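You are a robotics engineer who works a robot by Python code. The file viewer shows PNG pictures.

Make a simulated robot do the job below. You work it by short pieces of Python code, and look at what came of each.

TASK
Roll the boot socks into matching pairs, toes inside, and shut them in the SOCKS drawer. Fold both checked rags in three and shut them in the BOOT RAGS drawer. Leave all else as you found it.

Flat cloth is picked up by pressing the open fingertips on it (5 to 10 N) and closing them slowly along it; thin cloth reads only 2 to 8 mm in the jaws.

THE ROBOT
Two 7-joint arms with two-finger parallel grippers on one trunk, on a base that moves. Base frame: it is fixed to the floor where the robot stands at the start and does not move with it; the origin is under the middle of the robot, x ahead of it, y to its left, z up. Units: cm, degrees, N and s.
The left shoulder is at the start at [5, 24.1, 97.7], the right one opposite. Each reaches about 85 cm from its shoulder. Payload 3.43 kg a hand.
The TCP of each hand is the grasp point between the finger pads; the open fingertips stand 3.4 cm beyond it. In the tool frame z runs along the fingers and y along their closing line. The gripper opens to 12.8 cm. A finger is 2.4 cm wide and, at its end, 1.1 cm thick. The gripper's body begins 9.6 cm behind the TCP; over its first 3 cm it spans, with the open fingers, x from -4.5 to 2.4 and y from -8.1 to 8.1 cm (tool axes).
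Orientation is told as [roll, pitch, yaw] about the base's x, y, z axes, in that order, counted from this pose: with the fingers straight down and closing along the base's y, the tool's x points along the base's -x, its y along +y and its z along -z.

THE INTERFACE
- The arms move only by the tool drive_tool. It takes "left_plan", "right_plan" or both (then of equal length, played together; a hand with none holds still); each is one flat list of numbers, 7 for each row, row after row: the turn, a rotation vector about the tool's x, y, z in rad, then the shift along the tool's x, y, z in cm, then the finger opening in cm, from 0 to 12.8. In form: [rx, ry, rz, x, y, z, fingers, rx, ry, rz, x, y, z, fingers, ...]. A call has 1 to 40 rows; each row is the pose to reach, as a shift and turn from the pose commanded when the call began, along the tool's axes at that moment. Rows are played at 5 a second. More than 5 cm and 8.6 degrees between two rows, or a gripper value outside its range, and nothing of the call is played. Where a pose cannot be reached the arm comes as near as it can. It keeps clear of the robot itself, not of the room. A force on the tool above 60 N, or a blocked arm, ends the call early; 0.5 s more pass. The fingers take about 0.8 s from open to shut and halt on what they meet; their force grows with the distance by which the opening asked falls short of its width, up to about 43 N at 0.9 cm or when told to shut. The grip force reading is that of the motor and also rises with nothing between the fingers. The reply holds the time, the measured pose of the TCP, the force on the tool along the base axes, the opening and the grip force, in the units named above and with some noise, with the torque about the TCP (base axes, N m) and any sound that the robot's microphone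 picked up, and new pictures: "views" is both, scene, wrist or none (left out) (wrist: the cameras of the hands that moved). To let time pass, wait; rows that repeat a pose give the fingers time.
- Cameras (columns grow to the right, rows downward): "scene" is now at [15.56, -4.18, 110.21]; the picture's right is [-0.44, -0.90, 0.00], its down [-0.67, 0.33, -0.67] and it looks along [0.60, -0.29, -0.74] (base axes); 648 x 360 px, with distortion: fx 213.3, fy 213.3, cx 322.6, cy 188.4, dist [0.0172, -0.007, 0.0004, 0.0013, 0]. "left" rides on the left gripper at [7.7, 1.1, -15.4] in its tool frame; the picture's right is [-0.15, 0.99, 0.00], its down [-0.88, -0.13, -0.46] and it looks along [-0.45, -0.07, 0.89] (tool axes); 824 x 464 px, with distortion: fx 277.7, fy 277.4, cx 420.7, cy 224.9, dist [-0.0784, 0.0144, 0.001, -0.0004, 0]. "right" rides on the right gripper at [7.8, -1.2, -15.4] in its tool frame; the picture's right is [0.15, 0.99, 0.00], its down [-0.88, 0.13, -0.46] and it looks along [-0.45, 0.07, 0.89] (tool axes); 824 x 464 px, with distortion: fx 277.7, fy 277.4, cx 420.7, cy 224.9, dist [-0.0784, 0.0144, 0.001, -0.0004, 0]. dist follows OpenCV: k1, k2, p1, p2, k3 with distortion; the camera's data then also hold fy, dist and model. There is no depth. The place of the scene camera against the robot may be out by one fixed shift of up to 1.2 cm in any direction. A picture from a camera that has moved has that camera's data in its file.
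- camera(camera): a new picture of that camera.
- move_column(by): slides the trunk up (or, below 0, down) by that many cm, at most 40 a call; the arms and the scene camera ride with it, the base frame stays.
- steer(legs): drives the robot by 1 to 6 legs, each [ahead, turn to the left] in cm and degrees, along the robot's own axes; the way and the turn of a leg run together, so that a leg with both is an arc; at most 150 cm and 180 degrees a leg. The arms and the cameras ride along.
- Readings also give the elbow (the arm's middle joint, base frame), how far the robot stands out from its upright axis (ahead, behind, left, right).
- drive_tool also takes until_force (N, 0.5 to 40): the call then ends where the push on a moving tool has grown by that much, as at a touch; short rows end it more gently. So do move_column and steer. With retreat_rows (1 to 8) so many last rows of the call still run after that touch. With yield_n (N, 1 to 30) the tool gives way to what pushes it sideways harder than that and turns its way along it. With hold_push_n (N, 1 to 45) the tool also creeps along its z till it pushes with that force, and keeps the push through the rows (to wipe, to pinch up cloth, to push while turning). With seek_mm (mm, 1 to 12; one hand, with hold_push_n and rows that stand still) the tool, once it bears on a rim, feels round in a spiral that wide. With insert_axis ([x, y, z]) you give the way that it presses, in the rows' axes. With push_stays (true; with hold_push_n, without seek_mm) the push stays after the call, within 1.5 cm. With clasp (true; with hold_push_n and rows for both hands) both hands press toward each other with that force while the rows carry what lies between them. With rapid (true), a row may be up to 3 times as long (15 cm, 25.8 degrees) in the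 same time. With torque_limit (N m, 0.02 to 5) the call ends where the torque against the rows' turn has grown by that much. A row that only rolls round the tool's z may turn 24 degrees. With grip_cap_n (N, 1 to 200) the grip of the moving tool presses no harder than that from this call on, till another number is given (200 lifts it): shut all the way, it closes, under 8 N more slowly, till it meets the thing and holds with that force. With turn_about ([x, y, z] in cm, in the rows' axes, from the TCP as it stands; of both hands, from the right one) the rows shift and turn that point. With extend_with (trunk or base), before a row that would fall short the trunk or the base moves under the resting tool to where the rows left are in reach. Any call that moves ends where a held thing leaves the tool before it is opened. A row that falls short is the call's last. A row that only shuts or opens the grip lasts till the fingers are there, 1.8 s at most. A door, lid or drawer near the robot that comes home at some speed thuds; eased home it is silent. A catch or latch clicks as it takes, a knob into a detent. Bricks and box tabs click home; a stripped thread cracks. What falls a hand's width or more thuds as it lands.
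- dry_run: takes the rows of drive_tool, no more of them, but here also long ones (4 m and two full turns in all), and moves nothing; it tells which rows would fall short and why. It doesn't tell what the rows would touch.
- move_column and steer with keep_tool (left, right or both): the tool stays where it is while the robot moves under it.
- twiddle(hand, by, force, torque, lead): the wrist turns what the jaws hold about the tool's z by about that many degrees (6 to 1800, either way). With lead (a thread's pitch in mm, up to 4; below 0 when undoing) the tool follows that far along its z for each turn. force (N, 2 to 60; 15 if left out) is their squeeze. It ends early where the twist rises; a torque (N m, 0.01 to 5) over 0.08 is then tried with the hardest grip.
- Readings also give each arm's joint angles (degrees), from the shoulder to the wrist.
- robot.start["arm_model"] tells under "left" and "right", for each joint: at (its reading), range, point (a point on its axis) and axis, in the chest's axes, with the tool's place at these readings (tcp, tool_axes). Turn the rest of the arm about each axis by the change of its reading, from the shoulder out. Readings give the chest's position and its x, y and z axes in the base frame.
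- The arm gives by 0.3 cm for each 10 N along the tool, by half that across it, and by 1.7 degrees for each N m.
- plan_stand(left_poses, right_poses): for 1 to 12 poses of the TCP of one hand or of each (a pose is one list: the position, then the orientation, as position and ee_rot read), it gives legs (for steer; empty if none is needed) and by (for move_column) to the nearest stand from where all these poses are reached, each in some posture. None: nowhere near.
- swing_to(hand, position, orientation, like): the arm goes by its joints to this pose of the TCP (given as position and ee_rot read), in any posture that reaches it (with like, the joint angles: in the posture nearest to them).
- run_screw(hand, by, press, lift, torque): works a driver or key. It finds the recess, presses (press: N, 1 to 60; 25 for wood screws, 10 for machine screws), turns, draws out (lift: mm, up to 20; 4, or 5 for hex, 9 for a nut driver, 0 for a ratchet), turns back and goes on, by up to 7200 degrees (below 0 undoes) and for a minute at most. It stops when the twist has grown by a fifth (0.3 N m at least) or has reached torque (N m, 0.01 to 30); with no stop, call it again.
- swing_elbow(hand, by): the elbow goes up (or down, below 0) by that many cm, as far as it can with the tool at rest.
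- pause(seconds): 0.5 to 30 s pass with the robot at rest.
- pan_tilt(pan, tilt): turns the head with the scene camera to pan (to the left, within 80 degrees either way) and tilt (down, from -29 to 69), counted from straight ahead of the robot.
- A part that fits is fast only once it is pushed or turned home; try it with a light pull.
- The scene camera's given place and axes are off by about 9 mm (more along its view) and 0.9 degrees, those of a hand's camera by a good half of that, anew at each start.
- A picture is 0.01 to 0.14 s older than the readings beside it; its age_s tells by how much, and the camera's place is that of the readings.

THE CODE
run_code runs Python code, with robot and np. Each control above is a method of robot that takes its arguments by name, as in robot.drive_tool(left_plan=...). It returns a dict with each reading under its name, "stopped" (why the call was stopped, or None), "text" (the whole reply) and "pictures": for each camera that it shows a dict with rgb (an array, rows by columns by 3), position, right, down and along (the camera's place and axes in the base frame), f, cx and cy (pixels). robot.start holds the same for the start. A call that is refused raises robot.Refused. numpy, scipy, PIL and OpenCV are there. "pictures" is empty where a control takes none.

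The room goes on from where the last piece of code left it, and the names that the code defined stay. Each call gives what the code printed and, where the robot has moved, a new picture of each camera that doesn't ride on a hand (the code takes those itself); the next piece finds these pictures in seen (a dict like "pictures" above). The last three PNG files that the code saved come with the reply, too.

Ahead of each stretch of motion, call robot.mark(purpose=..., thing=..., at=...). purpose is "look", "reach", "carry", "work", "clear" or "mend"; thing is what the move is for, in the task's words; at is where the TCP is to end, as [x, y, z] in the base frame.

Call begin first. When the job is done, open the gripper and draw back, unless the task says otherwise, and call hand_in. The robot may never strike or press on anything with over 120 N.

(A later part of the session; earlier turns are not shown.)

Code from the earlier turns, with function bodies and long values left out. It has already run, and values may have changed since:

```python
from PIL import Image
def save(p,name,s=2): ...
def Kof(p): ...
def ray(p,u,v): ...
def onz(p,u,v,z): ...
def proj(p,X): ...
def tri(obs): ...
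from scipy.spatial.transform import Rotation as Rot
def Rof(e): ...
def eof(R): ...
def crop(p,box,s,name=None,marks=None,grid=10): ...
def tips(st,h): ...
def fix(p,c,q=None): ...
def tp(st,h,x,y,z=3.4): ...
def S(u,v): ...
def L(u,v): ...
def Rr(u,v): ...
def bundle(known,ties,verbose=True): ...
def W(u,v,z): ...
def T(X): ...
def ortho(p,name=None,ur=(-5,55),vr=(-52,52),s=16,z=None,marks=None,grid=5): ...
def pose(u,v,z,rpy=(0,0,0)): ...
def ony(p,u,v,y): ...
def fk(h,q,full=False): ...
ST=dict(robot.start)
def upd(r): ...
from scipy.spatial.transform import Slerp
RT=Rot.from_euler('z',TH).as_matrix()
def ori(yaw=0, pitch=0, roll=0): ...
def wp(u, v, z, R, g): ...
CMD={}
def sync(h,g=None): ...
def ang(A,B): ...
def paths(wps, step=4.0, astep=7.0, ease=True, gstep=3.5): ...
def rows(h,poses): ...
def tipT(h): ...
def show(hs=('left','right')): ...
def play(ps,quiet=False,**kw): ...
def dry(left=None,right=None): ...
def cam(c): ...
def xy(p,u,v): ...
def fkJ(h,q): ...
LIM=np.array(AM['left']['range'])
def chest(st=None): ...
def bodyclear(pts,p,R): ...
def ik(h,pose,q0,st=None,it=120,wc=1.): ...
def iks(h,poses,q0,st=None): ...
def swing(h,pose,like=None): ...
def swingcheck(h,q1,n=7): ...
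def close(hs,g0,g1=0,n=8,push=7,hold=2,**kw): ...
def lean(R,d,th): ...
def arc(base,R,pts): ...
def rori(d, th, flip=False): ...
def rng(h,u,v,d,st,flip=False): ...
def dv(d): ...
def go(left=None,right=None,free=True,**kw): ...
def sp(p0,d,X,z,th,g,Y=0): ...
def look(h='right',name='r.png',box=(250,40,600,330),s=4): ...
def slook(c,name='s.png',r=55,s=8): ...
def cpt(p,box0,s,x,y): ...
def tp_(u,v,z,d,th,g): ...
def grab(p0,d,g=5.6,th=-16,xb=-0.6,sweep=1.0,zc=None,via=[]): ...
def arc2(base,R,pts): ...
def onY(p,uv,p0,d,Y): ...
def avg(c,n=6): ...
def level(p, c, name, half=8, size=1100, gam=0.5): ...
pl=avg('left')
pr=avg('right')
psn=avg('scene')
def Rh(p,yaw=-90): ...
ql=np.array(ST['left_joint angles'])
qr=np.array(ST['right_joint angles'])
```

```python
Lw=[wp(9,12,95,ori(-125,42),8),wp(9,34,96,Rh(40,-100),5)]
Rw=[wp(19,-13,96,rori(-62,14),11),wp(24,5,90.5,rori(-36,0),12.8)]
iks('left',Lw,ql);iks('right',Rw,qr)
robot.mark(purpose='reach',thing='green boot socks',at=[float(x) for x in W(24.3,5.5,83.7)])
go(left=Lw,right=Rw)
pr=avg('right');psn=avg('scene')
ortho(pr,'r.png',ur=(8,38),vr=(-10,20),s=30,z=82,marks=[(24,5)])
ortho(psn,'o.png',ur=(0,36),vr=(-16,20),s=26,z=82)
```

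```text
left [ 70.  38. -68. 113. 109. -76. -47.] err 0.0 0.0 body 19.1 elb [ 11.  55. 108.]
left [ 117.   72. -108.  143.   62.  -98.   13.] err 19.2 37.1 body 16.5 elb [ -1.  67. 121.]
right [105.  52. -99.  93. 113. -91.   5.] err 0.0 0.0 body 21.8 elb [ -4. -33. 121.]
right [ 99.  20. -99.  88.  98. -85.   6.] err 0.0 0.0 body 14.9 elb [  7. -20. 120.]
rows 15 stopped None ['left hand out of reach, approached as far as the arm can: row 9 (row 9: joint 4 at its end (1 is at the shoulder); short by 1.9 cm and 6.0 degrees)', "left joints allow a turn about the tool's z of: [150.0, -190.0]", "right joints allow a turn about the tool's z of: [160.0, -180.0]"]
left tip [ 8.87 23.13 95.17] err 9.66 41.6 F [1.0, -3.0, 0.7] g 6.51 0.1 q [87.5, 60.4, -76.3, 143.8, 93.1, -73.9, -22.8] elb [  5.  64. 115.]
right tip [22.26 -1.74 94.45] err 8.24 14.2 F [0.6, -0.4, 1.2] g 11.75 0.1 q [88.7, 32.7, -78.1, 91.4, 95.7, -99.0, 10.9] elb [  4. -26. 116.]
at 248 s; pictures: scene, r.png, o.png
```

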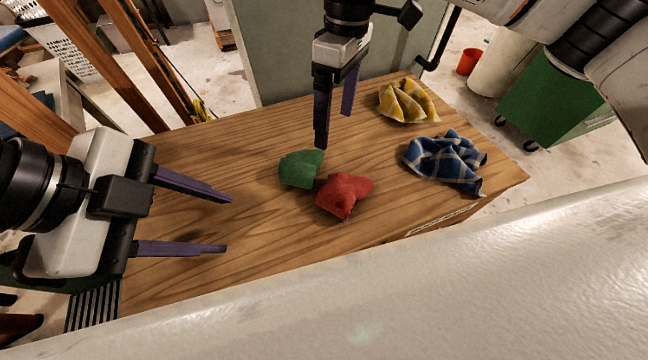

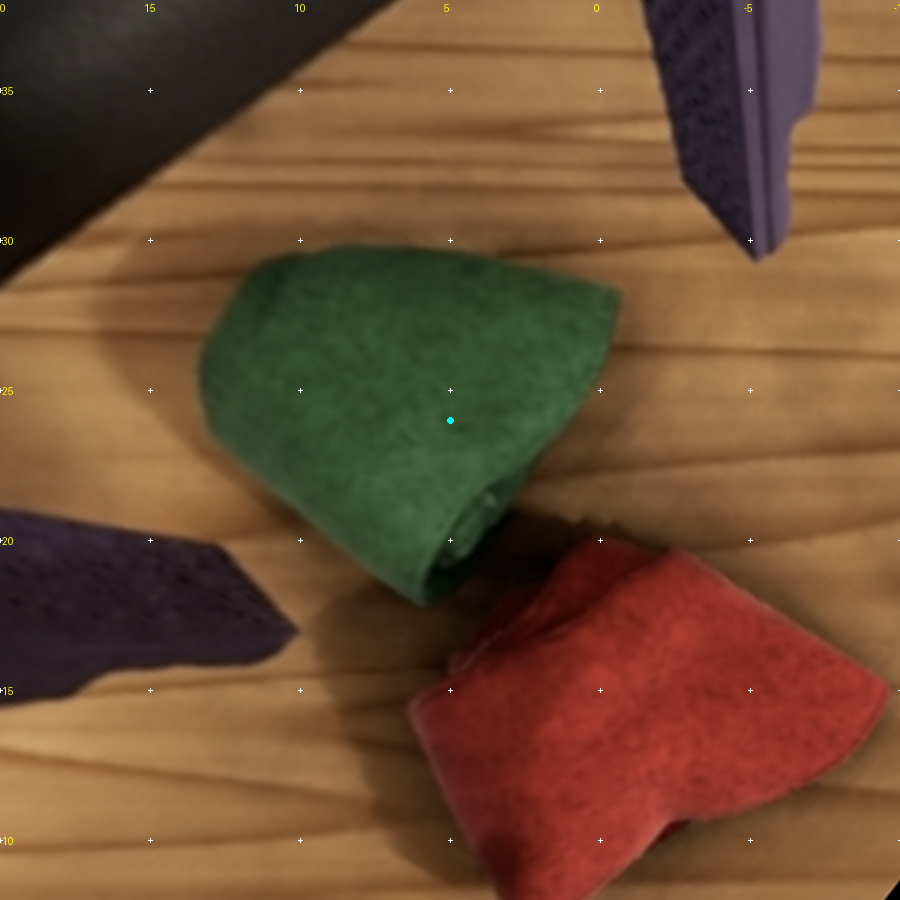

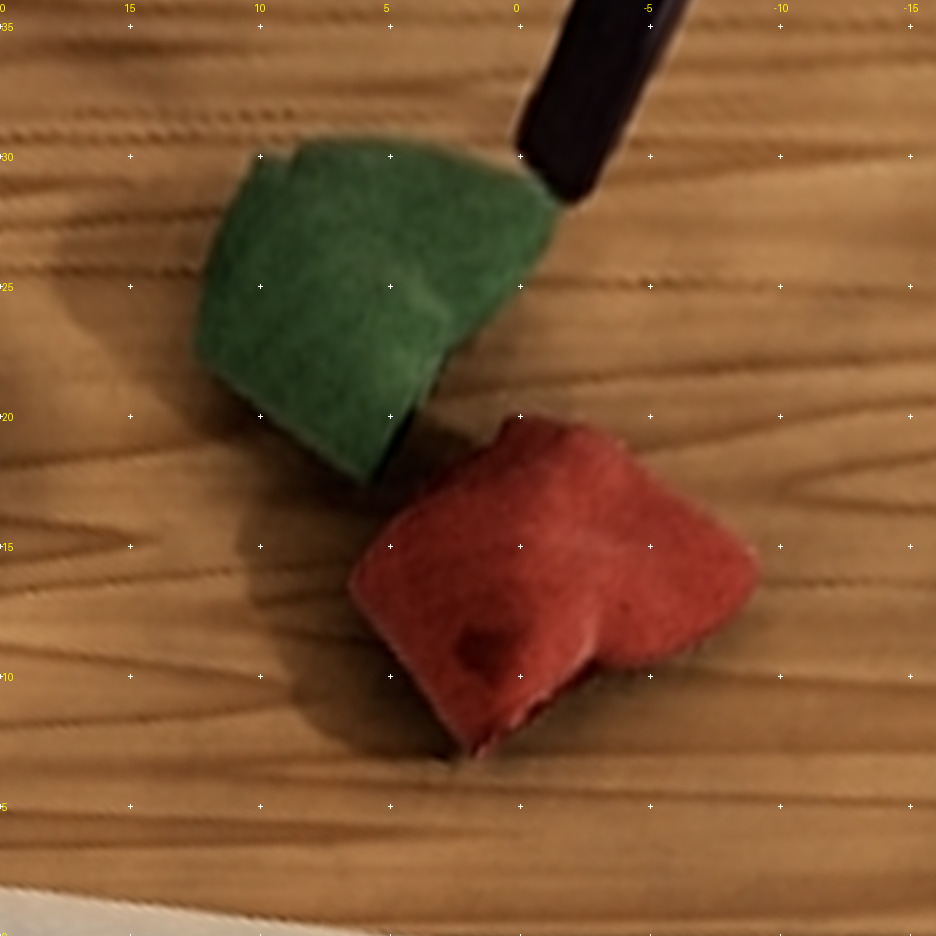

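```python
sync('left',6.5);sync('right',11.75)
Rg=rori(-26,0)
go(right=[wp(24.6,5.8,88.5,Rg,12.8),wp(24.7,6.3,84,Rg,12.8),wp(24.7,6.3,80.3,Rg,12.8)],step=3)
r=close(['right'],12.8,3.2,n=8,push=None,hold=1)
pl=avg('left');save(pl,'l.png',2);look('right','r.png',box=(200,20,650,330),s=3)
psn=avg('scene');slook((24,6,83),'s.png') if False else crop(psn,(240,100,400,230),6,'s.png',grid=None)
```

```text
rows 8 stopped None ["right joints allow a turn about the tool's z of: [180.0, -160.0]"]
right tip [24.75  6.3  80.29] err 0.05 0.2 F [1.5, 0.6, 0.3] g 12.77 0.0 q [79.1, 16.6, -90.2, 82.2, 80.2, -85.2, -5.0] elb [  8. -18. 110.]
rows 10 stopped stopped in row 10 (right hand): the held thing left the tool; the commanded pose is now the measured one ["right joints allow a turn about the tool's z of: [180.0, -160.0]", 'stopped in row 10 (right hand): the held thing left the tool; the commanded pose is now the measured one']
right tip [24.68  6.34 80.31] err 0.03 0.3 F [1.4, 0.8, 2.1] g 3.21 4.2 q [79.0, 16.6, -90.1, 82.4, 80.2, -85.2, -4.9] elb [  8. -18. 110.]
at 255 s; pictures: scene, l.png, r.png, s.png
```

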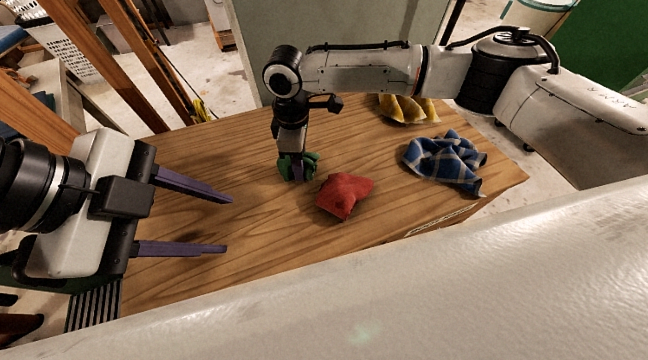

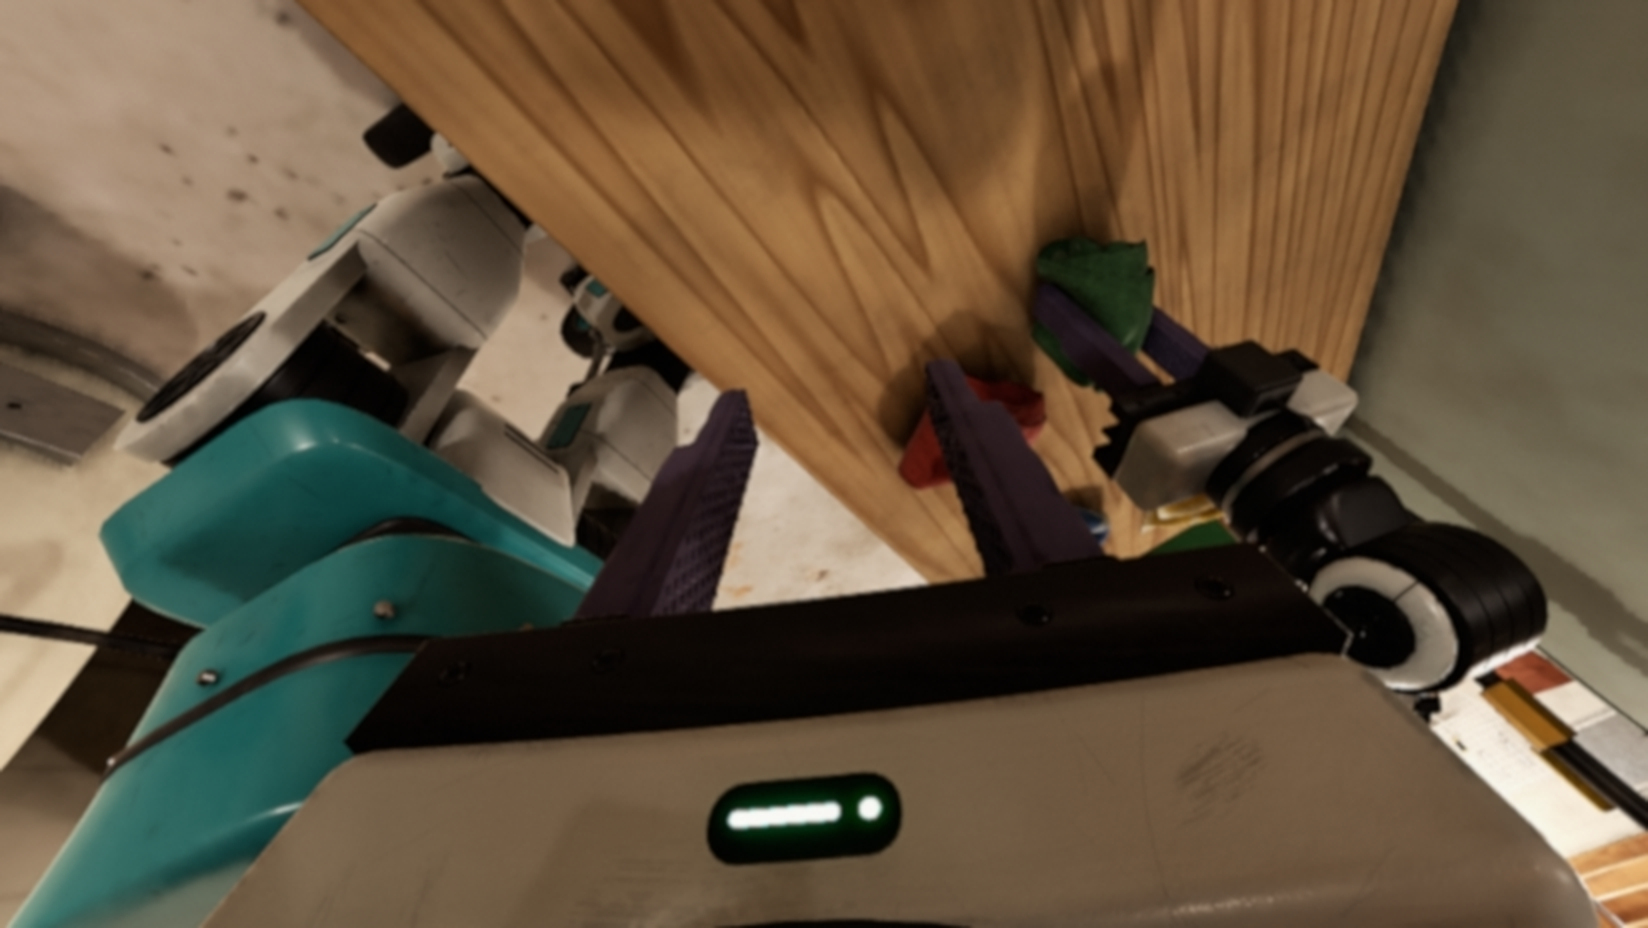

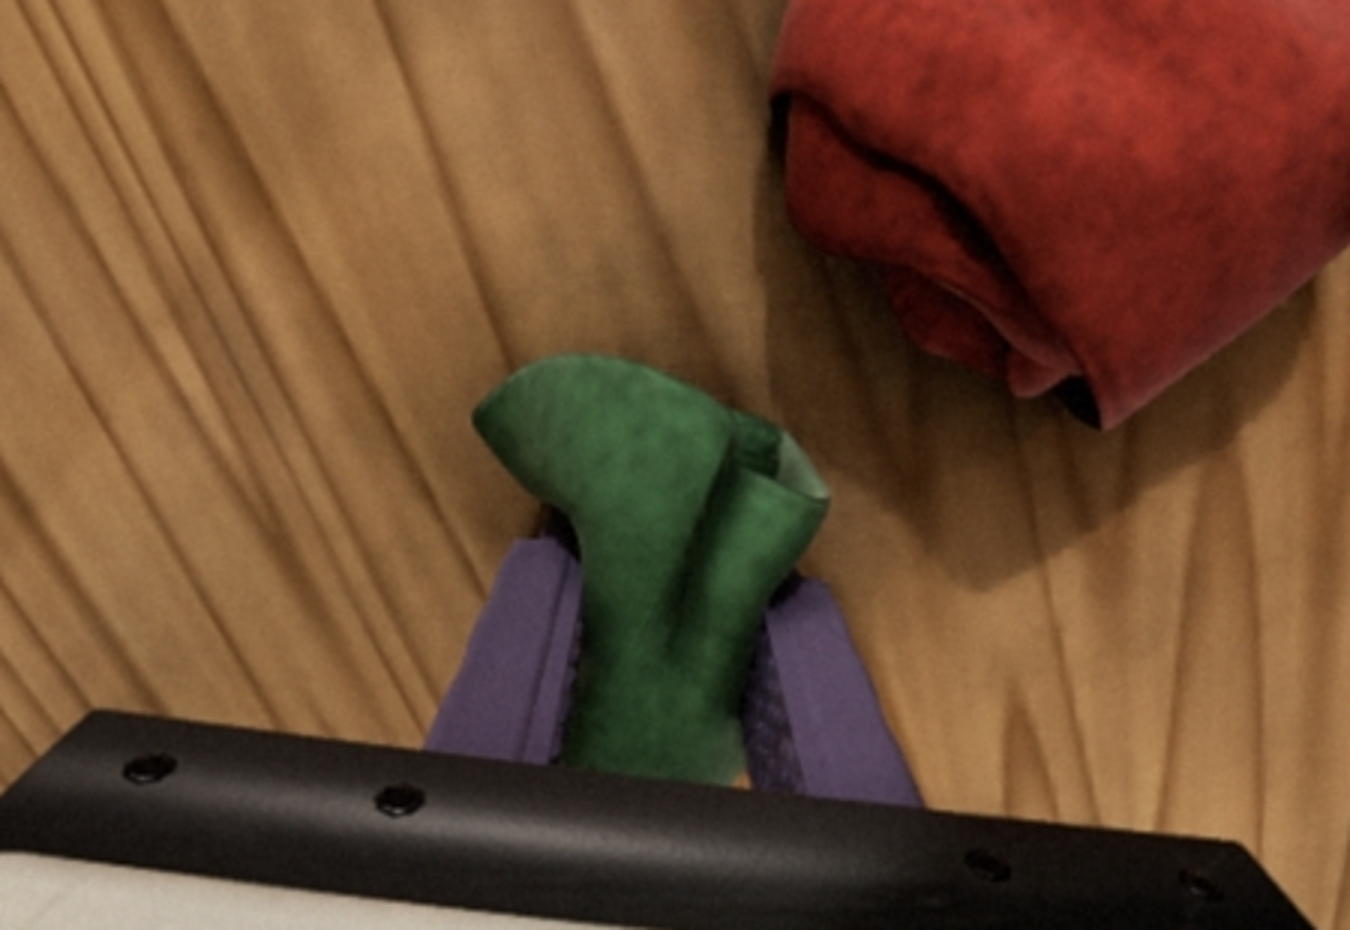

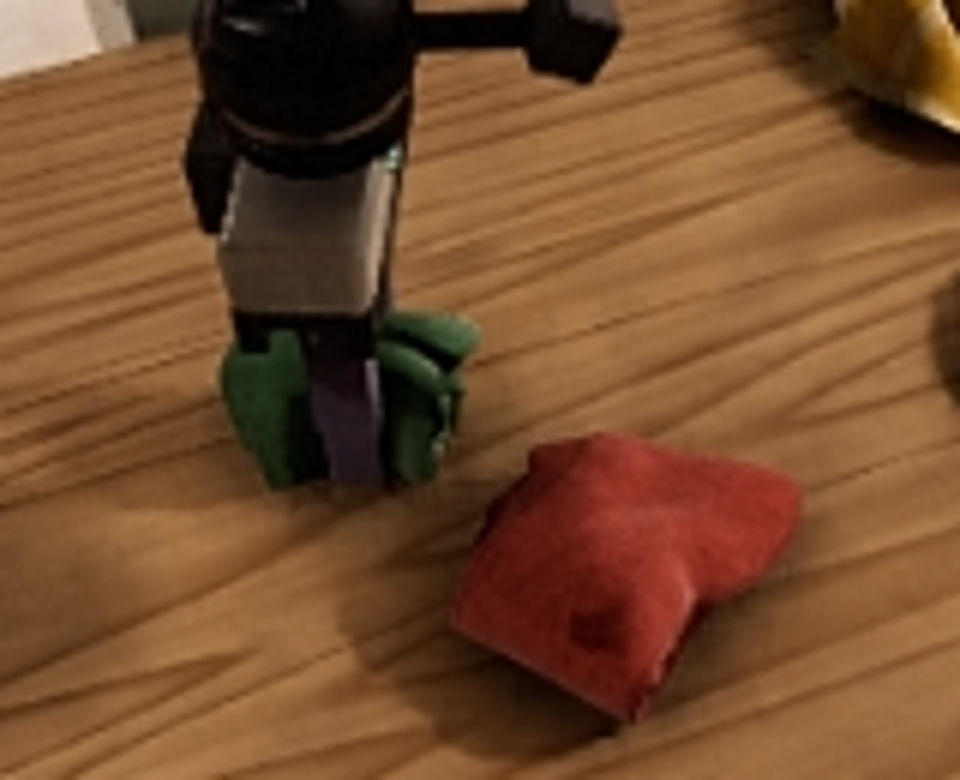

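```python
robot.mark(purpose='carry',thing='green boot socks',at=[float(x) for x in W(18,3,97)])
sync('right',3.2)
go(right=[wp(24.7,6.3,80.3,Rg,2.5),wp(24.5,6.2,86,Rg,2.5),wp(20,5,94,Rg,2.5)],step=3,gstep=.35)
pl=avg('left');save(pl,'l.png',2)
psn=avg('scene');crop(psn,(220,40,420,230),5,'s.png',grid=None)
```

```text
rows 9 stopped None ["right joints allow a turn about the tool's z of: [170.0, -170.0]"]
right tip [19.99  4.99 94.02] err 0.02 0.2 F [1.3, -0.3, -0.3] g 2.54 5.3 q [91.1, 23.0, -81.7, 97.5, 92.0, -98.6, 3.7] elb [  7. -22. 116.]
at 257 s; pictures: scene, l.png, s.png
```

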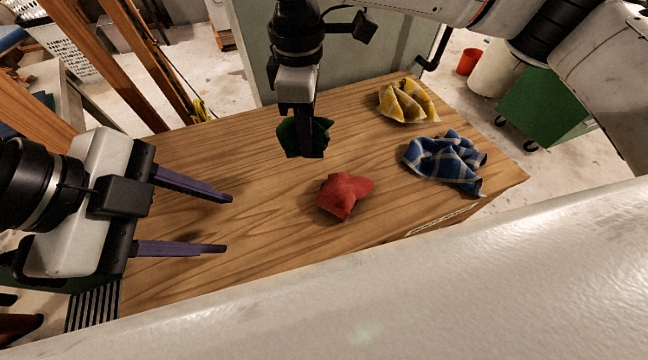

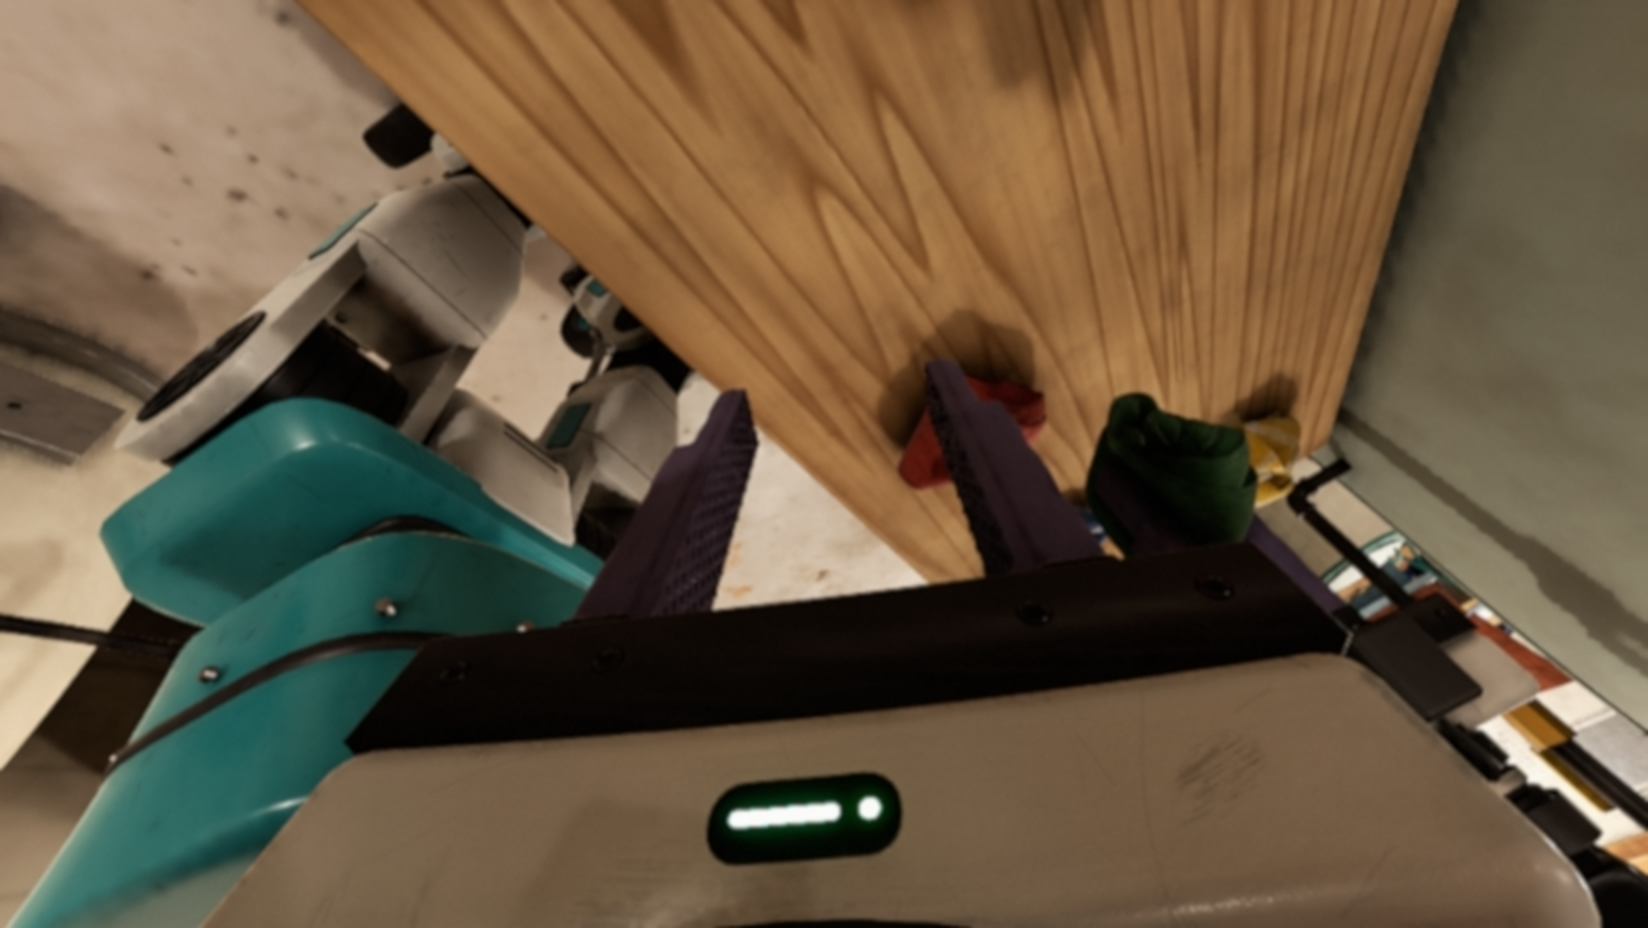

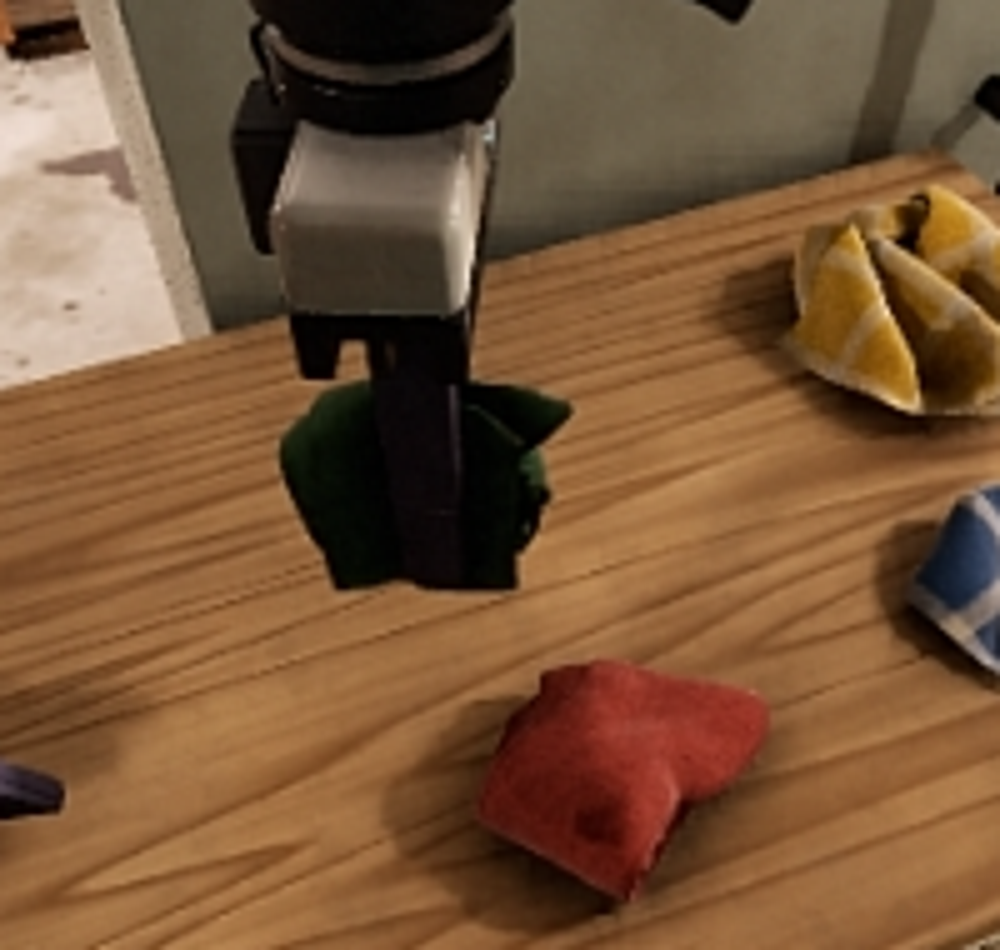

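```python
pr=avg('right');a=Image.fromarray(pr['rgb']).rotate(180).resize((1648,928),Image.BICUBIC);a.save('r.png')
def sim(legs,st=None):
    if st is None:
        x,y,h=ST['robot x, y, heading'];u,v,_=T([x,y,0]);h=h+15.8
    else: u,v,h=st
    for a,t in legs:
        for i in range(50):
            u+=a/50*np.cos(np.radians(h+t/100));v+=a/50*np.sin(np.radians(h+t/100));h+=t/50
        print(round(u,1),round(v,1),round(h,1))
sim([[-4,50],[-21,0],[-4,-43]])
sim([[-3,48],[-23,0],[-3,-41]])
```

```text
-26.5 15.9 42.9
-41.9 1.6 42.9
-45.5 0.2 -0.1
-25.6 16.3 40.9
-43.0 1.2 40.9
-45.8 0.2 -0.1
at 257 s; pictures: r.png
```

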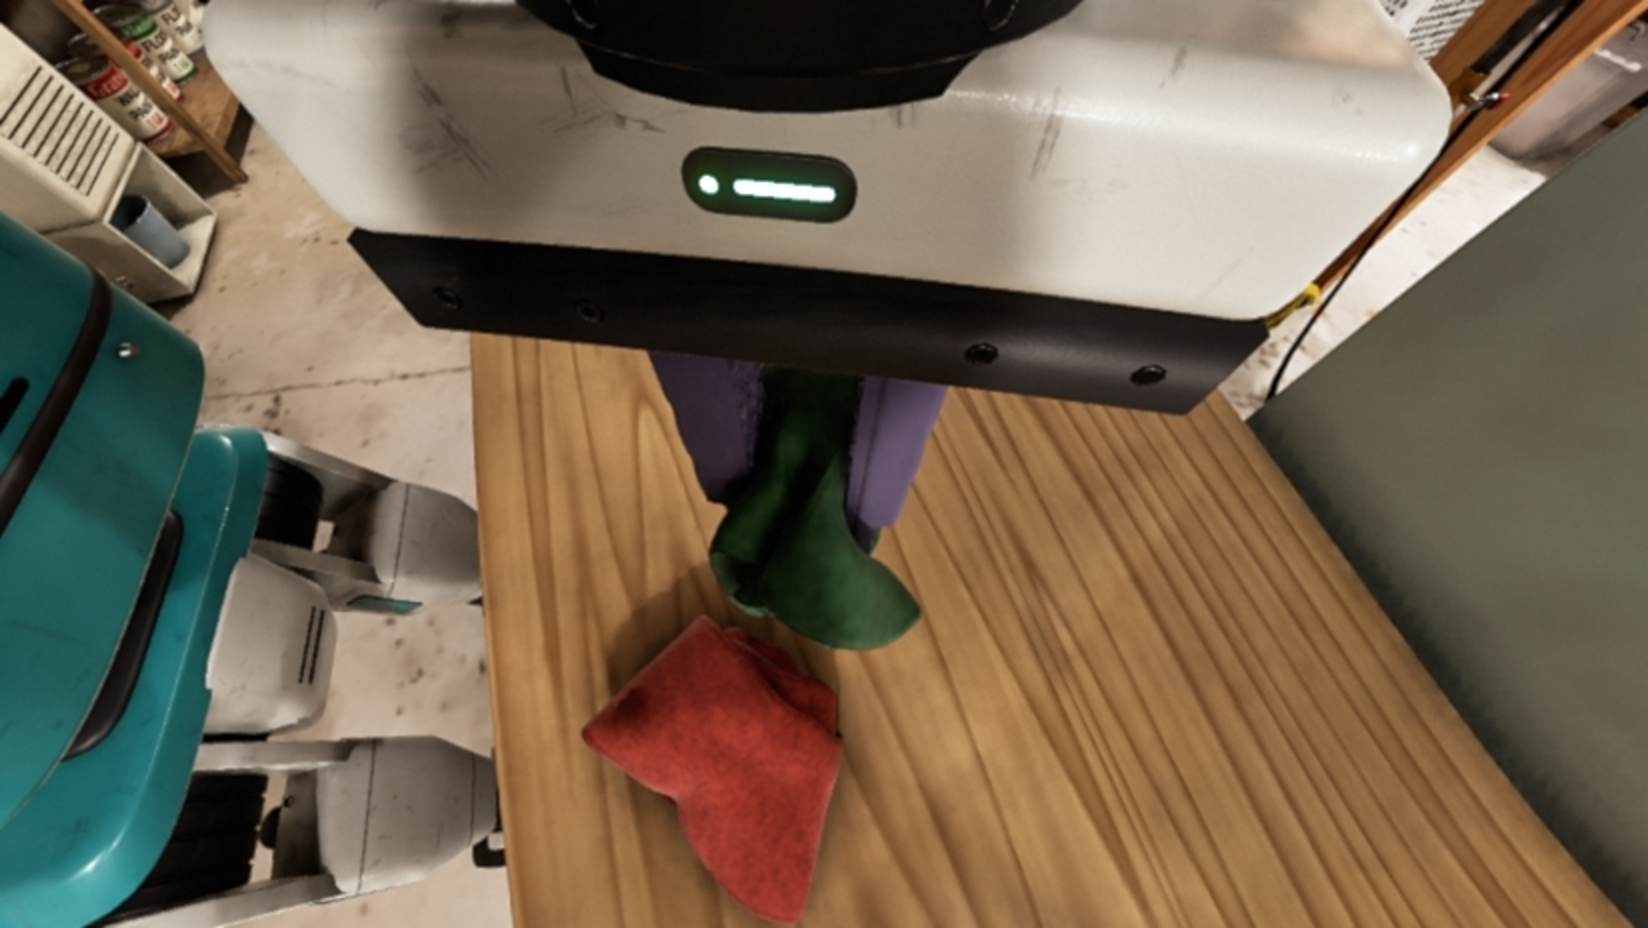

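```python
legs=[[-10,56],[-14,0],[-5,-49]];sim(legs)
robot.mark(purpose='carry',thing='green boot socks to the SOCKS drawer',at=[float(x) for x in W(-2,-7,97)])
r=upd(robot.steer(legs=legs));print(r['stopped'],ST['robot x, y, heading'],T(ST['chest position']).round(1),ST['stands out'])
sync('left');sync('right');show()
psn=avg('scene');save(psn,'s.png',2)
```

```text
-31.8 13.7 48.9
-41.0 3.2 48.9
-45.4 1.2 -0.1
stopped in leg 1: the held thing left the tool; the commanded pose is now the measured one [23.64, 0.06, 17.6] [-29.7  15.3 115.7] [51.0, 28.0, 56.0, 40.0]
left tip [-9.67 40.76 95.16] err 0.0 0.0 F [1.8, -0.9, 0.1] g 6.51 0.0 q [87.4, 60.5, -76.3, 143.8, 93.1, -73.9, -23.0] elb [-39.  69. 115.]
right tip [10.56 34.19 93.98] err 0.0 0.0 F [0.1, 1.1, 0.3] g 2.51 4.0 q [91.0, 22.9, -81.8, 97.3, 92.1, -98.6, 3.6] elb [ 18.   5. 116.]
at 268 s; pictures: scene, s.png
```

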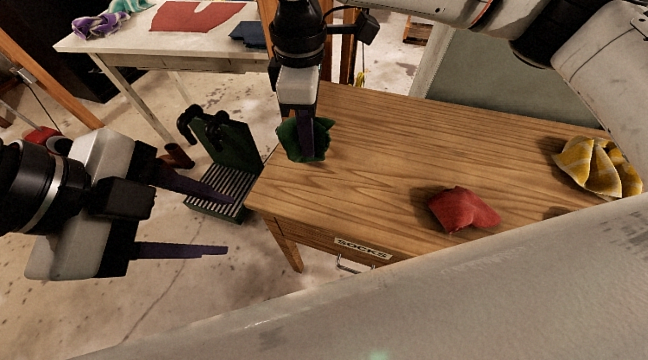

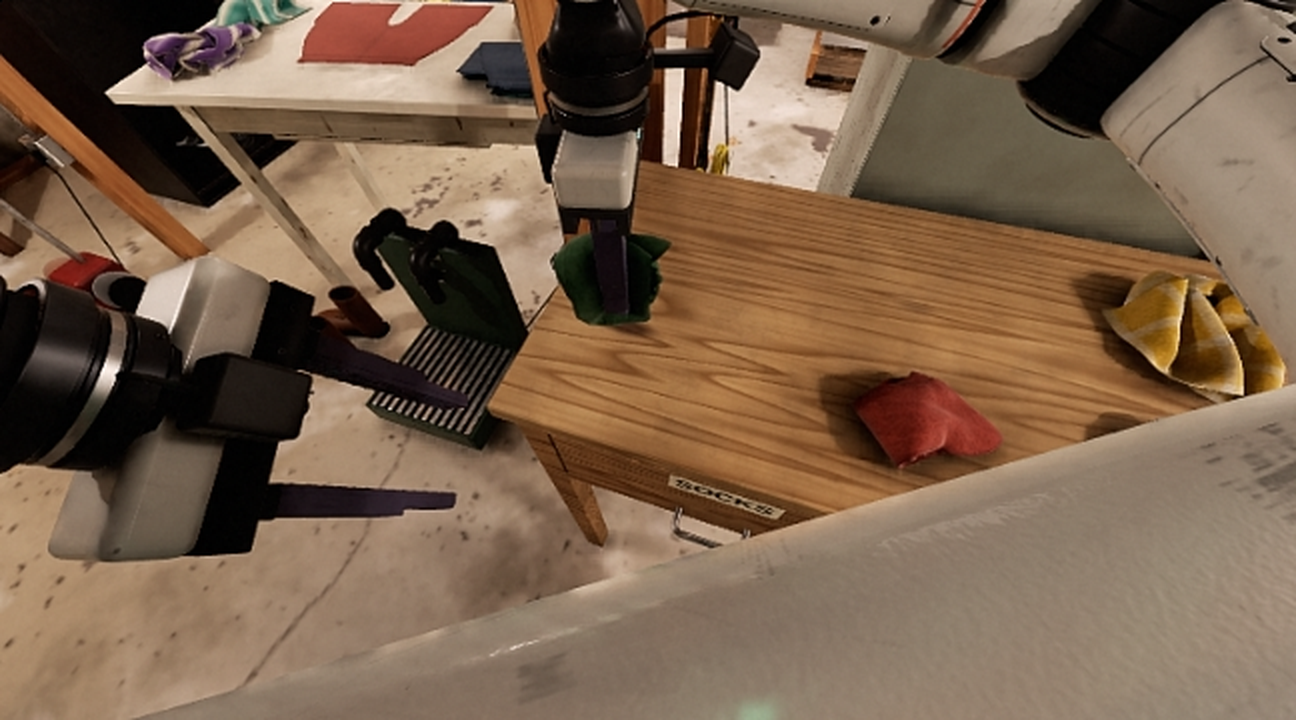

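```python
crop(psn,(50,0,170,60),10,'c.png',grid=None)
sync('right',2.5)
r=close(['right'],2.5,1.7,n=1,push=None,hold=1)
legs=[[-3,16],[-15,0],[-4,-49.4]];sim(legs)
r=upd(robot.steer(legs=legs));print(r['stopped'],ST['robot x, y, heading'],T(ST['chest position']).round(1),ST['stands out'])
sync('left');sync('right');show()
psn=avg('scene');save(psn,'s.png',2)
```

```text
rows 3 stopped None ["right joints allow a turn about the tool's z of: [170.0, -170.0]"]
right tip [10.57 34.2  93.96] err 0.02 0.2 F [0.0, 1.1, 0.5] g 2.0 16.6 q [91.0, 22.9, -81.8, 97.3, 92.1, -98.6, 3.8] elb [ 18.   5. 116.]
-31.5 13.2 49.4
-41.3 1.8 49.4
-44.8 0.2 0.0
None [4.12, -9.89, -15.9] [-45.3   0.3 115.7] [51.0, 28.0, 56.0, 40.0]
left tip [-14.43  10.41  95.14] err 0.0 0.0 F [2.0, -3.6, 0.5] g 6.51 0.1 q [87.3, 60.4, -76.3, 143.8, 93.1, -73.9, -23.0] elb [-23.  50. 115.]
right tip [-1.24 -6.27 93.93] err 0.0 0.0 F [-0.5, 0.4, 0.2] g 1.94 14.8 q [91.0, 22.9, -81.8, 97.4, 92.0, -98.6, 3.4] elb [-11. -34. 116.]
at 274 s; pictures: scene, c.png, s.png
```

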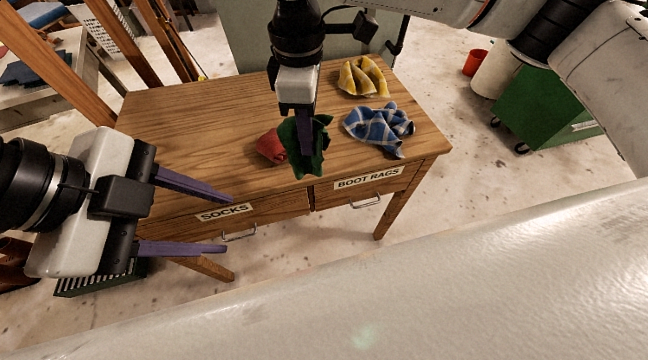

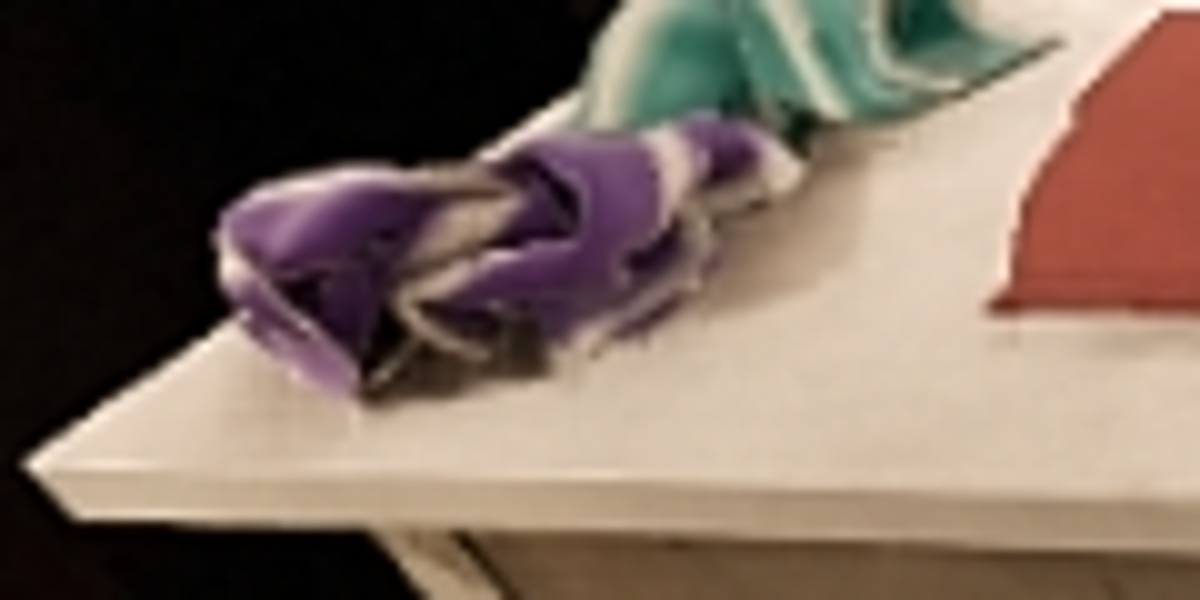

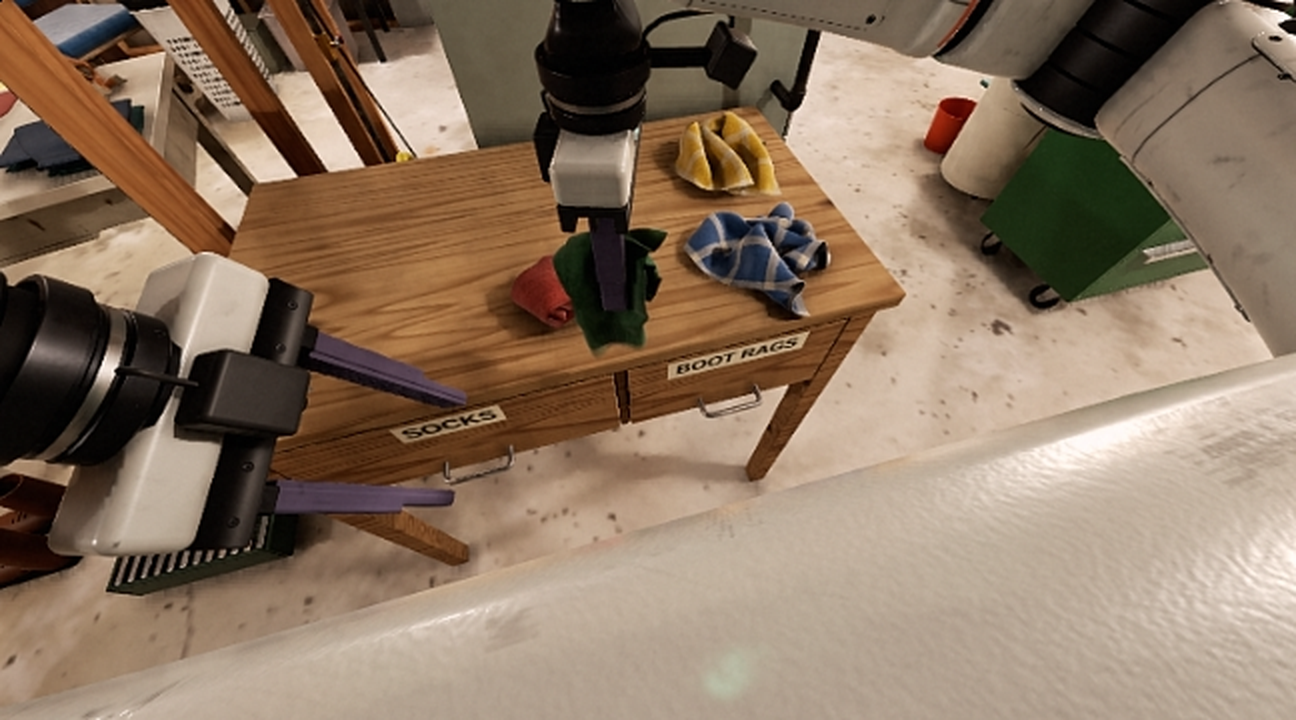

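```python
def mid(R0_,R1_,s): return Slerp([0,1],Rot.from_matrix([R0_,R1_]))(s).as_matrix()
Rc=CMD['left'][1];R1=Rh(62)
Lw=[wp(-13,12,83,mid(Rc,R1,.25),6),wp(-11,15.5,72,mid(Rc,R1,.65),5),wp(-7.5,18,65.2,R1,4.5)]
ql=np.array(ST['left_joint angles']);iks('left',Lw,ql);dry(left=Lw)
print([T(onz(psn,x/2,y/2,62.5)).round(1) for x,y in[(447,483),(513,466),(706,416),(762,402)]])
```

```text
left [ 53.  62. -80. 143.  40. -72. -15.] err 5.1 7.0 body 11.9 elb [-27.  51. 106.]
left [  7.  55. -72. 135. -22. -66.  -8.] err 0.0 0.0 body 5.5 elb [-37.  49.  96.]
left [ -7.  40. -64. 107. -59. -60.  10.] err 0.0 0.0 body 3.7 elb [-42.  43.  91.]
left hand would fall short: row 1, 2, 3 (row 1: joint 4 at its end (1 is at the shoulder); short by 12.0 cm and 14.0 degrees; the last pose is in reach with the trunk moved by -15.0 cm; with extend_with the robot looks for a place from which the rows are in reach)
[array([-3. , 22.9, 62.5]), array([-3. , 12.9, 62.5]), array([ -2.9, -19.1,  62.5]), array([ -2.9, -29.1,  62.5])]
at 276 s; pictures: scene
```

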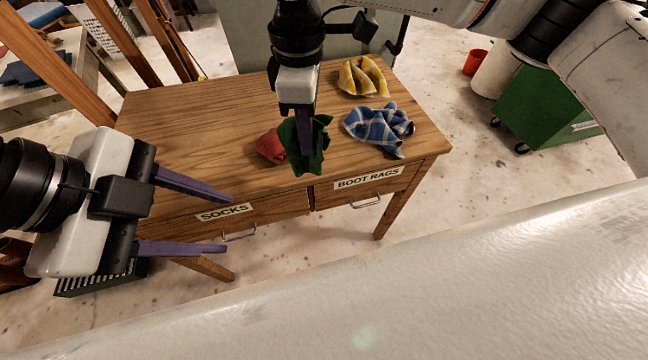

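```python
P=wp(-8.5,18,65.8,R1,4.5)
q1=ik('left',P,[-7,40,-64,107,-59,-60,10])[0];print(q1.round(0))
swingcheck('left',q1,n=10)
```

```text
[-10.  40. -62. 109. -61. -60.   9.]
[-14.  10.  95.] [-18.  21. 120.] [-23.  50. 115.] 13
[-9. 10. 92.] [-16.  21. 116.] [-22.  50. 112.] 15
[-4. 10. 89.] [-14.  20. 112.] [-22.  49. 108.] 16
[ 0. 11. 85.] [-14.  20. 107.] [-23.  48. 105.] 17
[ 2. 13. 81.] [-14.  19. 102.] [-25.  47. 101.] 16
[ 3. 15. 77.] [-15.  19.  96.] [-28.  47.  98.] 15
[ 3. 16. 74.] [-18.  19.  91.] [-31.  46.  95.] 12
[ 0. 18. 70.] [-22.  18.  86.] [-35.  45.  93.] 9
[-4. 18. 68.] [-27.  18.  82.] [-39.  44.  92.] 5
[-9. 18. 66.] [-32.  18.  78.] [-44.  43.  91.] 4
at 276 s; pictures: none, as the robot has not moved
```

```python
Lw=[wp(-12,12.5,82,mid(Rc,R1,.03),6),wp(-11,15,71,mid(Rc,R1,.35),5),wp(-8.5,18,65.8,R1,4.5)]
iks('left',Lw,ql)
ps=paths({'left':Lw});r=robot.dry_run(left_plan=rows('left',ps['left']));print(r['text'])
if 'fall short' not in r['text']:
    robot.mark(purpose='reach',thing='SOCKS drawer handle',at=[float(x) for x in wp(-1,18,61.7,R1,0)[0]])
    go(left=Lw)
    pl=avg('left');save(pl,'l.png',2);psn=avg('scene');crop(psn,(140,160,340,300),5,'s.png',grid=None)
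```

```text
left [ 57.  63. -77. 138.  65. -65. -33.] err 0.0 0.0 body 15.2 elb [-27.  51. 108.]
left [ 22.  60. -72. 134.  13. -57. -20.] err 0.0 0.0 body 10.4 elb [-33.  50. 100.]
left [ -9.  40. -64. 109. -60. -61.  10.] err 0.0 0.0 body 3.7 elb [-43.  43.  91.]
left hand would fall short: row 13, 14 (row 13: the arm would meet the robot's body; short by 0.3 cm and 4.0 degrees; the last pose is in reach with the trunk moved by -15.0 cm; with extend_with the robot looks for a place from which the rows are in reach)
at 276 s; pictures: scene
```

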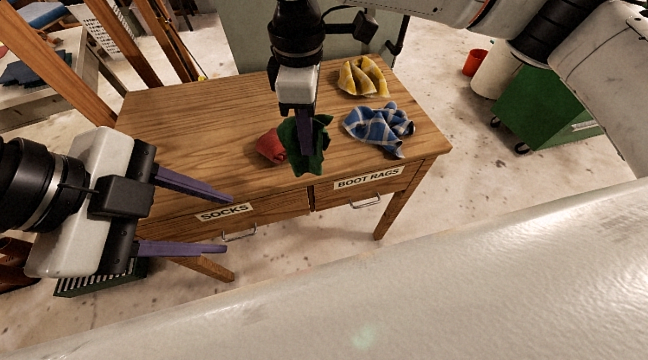

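```python
def Rz(a): return Rot.from_euler('z',a,degrees=True).as_matrix()
for p_,yw in[(62,-20),(62,-30),(50,-25),(45,-15)]:
    R1=Rz(yw)@Rh(p_);z=R1[:,2];zt=RT.T@z
    g=np.array([-2.8,18,62.5])+1.3*zt
    pre=g-8*zt
    Lw=[wp(-12,13.5,82,mid(Rc,R1,.03),6),wp(-11,18,72,mid(Rc,R1,.35),5),wp(*pre,R1,4.5),wp(*g,R1,4.5),wp(*(g+[-21,0,0]),R1,4.5)]
    ps=paths({'left':Lw});r=robot.dry_run(left_plan=rows('left',ps['left']));print(p_,yw,len(ps['left']),g.round(1),r['text'])
```

```text
62 -20 26 [-1.7 17.6 61.9] left hand would fall short: row 24, 25, 26 (row 24: the arm would meet the robot's body; short by 2.0 cm and 0.0 degrees; no clear posture reaches the last pose from here; it does with the base -10.0 cm ahead and 0.0 to the left; with extend_with the robot looks for a place from which the rows are in reach)
62 -30 26 [-1.8 17.4 61.9] left hand would fall short: row 26 (row 26: the arm would meet the robot's body; short by 2.0 cm and 0.0 degrees; the last pose is in reach with the trunk moved by -10.0 cm; with extend_with the robot looks for a place from which the rows are in reach)
50 -25 25 [-1.9 17.6 61.7] left hand would fall short: row 25 (row 25: the arm would meet the robot's body; short by 1.7 cm and 0.0 degrees; the last pose is in reach with the trunk moved by -5.0 cm; with extend_with the robot looks for a place from which the rows are in reach)
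45 -15 24 [-1.9 17.8 61.6] left hand would fall short: row 24 (row 24: the arm would meet the robot's body; short by 2.3 cm and 0.0 degrees; no clear posture reaches the last pose from here; it does with the base -10.0 cm ahead and 0.0 to the left; it does with the tool turned by [15.0, 26.0, 0.0] degrees about the base axes; with extend_with the robot looks for a place from which the rows are in reach)
at 276 s; pictures: scene
```

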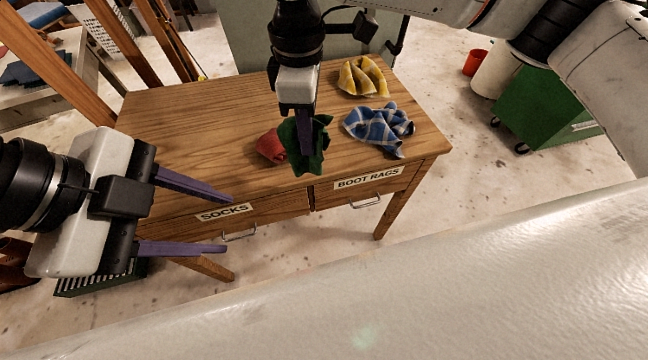

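```python
def Rhs(p,a,yaw=-90):
    R=Rh(p,yaw)
    for s in(1,-1):
        Q=R@Rot.from_euler('y',s*abs(a),degrees=True).as_matrix()
        if (RT.T@Q[:,2])[1]*a>0: return Q
R1=Rhs(64,-30);zt=RT.T@R1[:,2];print(zt.round(2),(RT.T@R1[:,1]).round(2))
g=np.array([-2.8,19,62.5])+1.5*zt;pre=g-7*zt
Lw=[wp(-12,13.5,82,mid(Rc,R1,.03),6),wp(-11,19,72,mid(Rc,R1,.35),5),wp(*pre,R1,3.6)]
ps=paths({'left':Lw+[wp(*g,R1,3.6),wp(*(g+[-20,0,0]),R1,3.6)]});r=robot.dry_run(left_plan=rows('left',ps['left']));print(len(ps['left']),r['text'])
robot.mark(purpose='reach',thing='SOCKS drawer handle',at=[float(x) for x in wp(*g,R1,0)[0]])
go(left=Lw)
pl=avg('left');save(pl,'l.png',2);psn=avg('scene');crop(psn,(140,160,340,300),5,'s.png',grid=None)
```

```text
[ 0.78 -0.5  -0.38] [0.44 0.   0.9 ]
25 left hand would fall short: row 25 (row 25: the arm would meet the robot's body; short by 0.4 cm and 0.0 degrees; the last pose is in reach with the trunk moved by -10.0 cm; with extend_with the robot looks for a place from which the rows are in reach)
rows 13 stopped None ["left joints allow a turn about the tool's z of: [280.0, -100.0]"]
left tip [-7.15 21.81 64.55] err 0.09 0.1 F [1.1, -3.1, 3.4] g 3.59 0.0 q [-7.6, 57.7, -57.5, 95.6, -113.6, -27.7, 77.0] elb [-41.  50.  98.]
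at 279 s; pictures: scene, l.png, s.png
```

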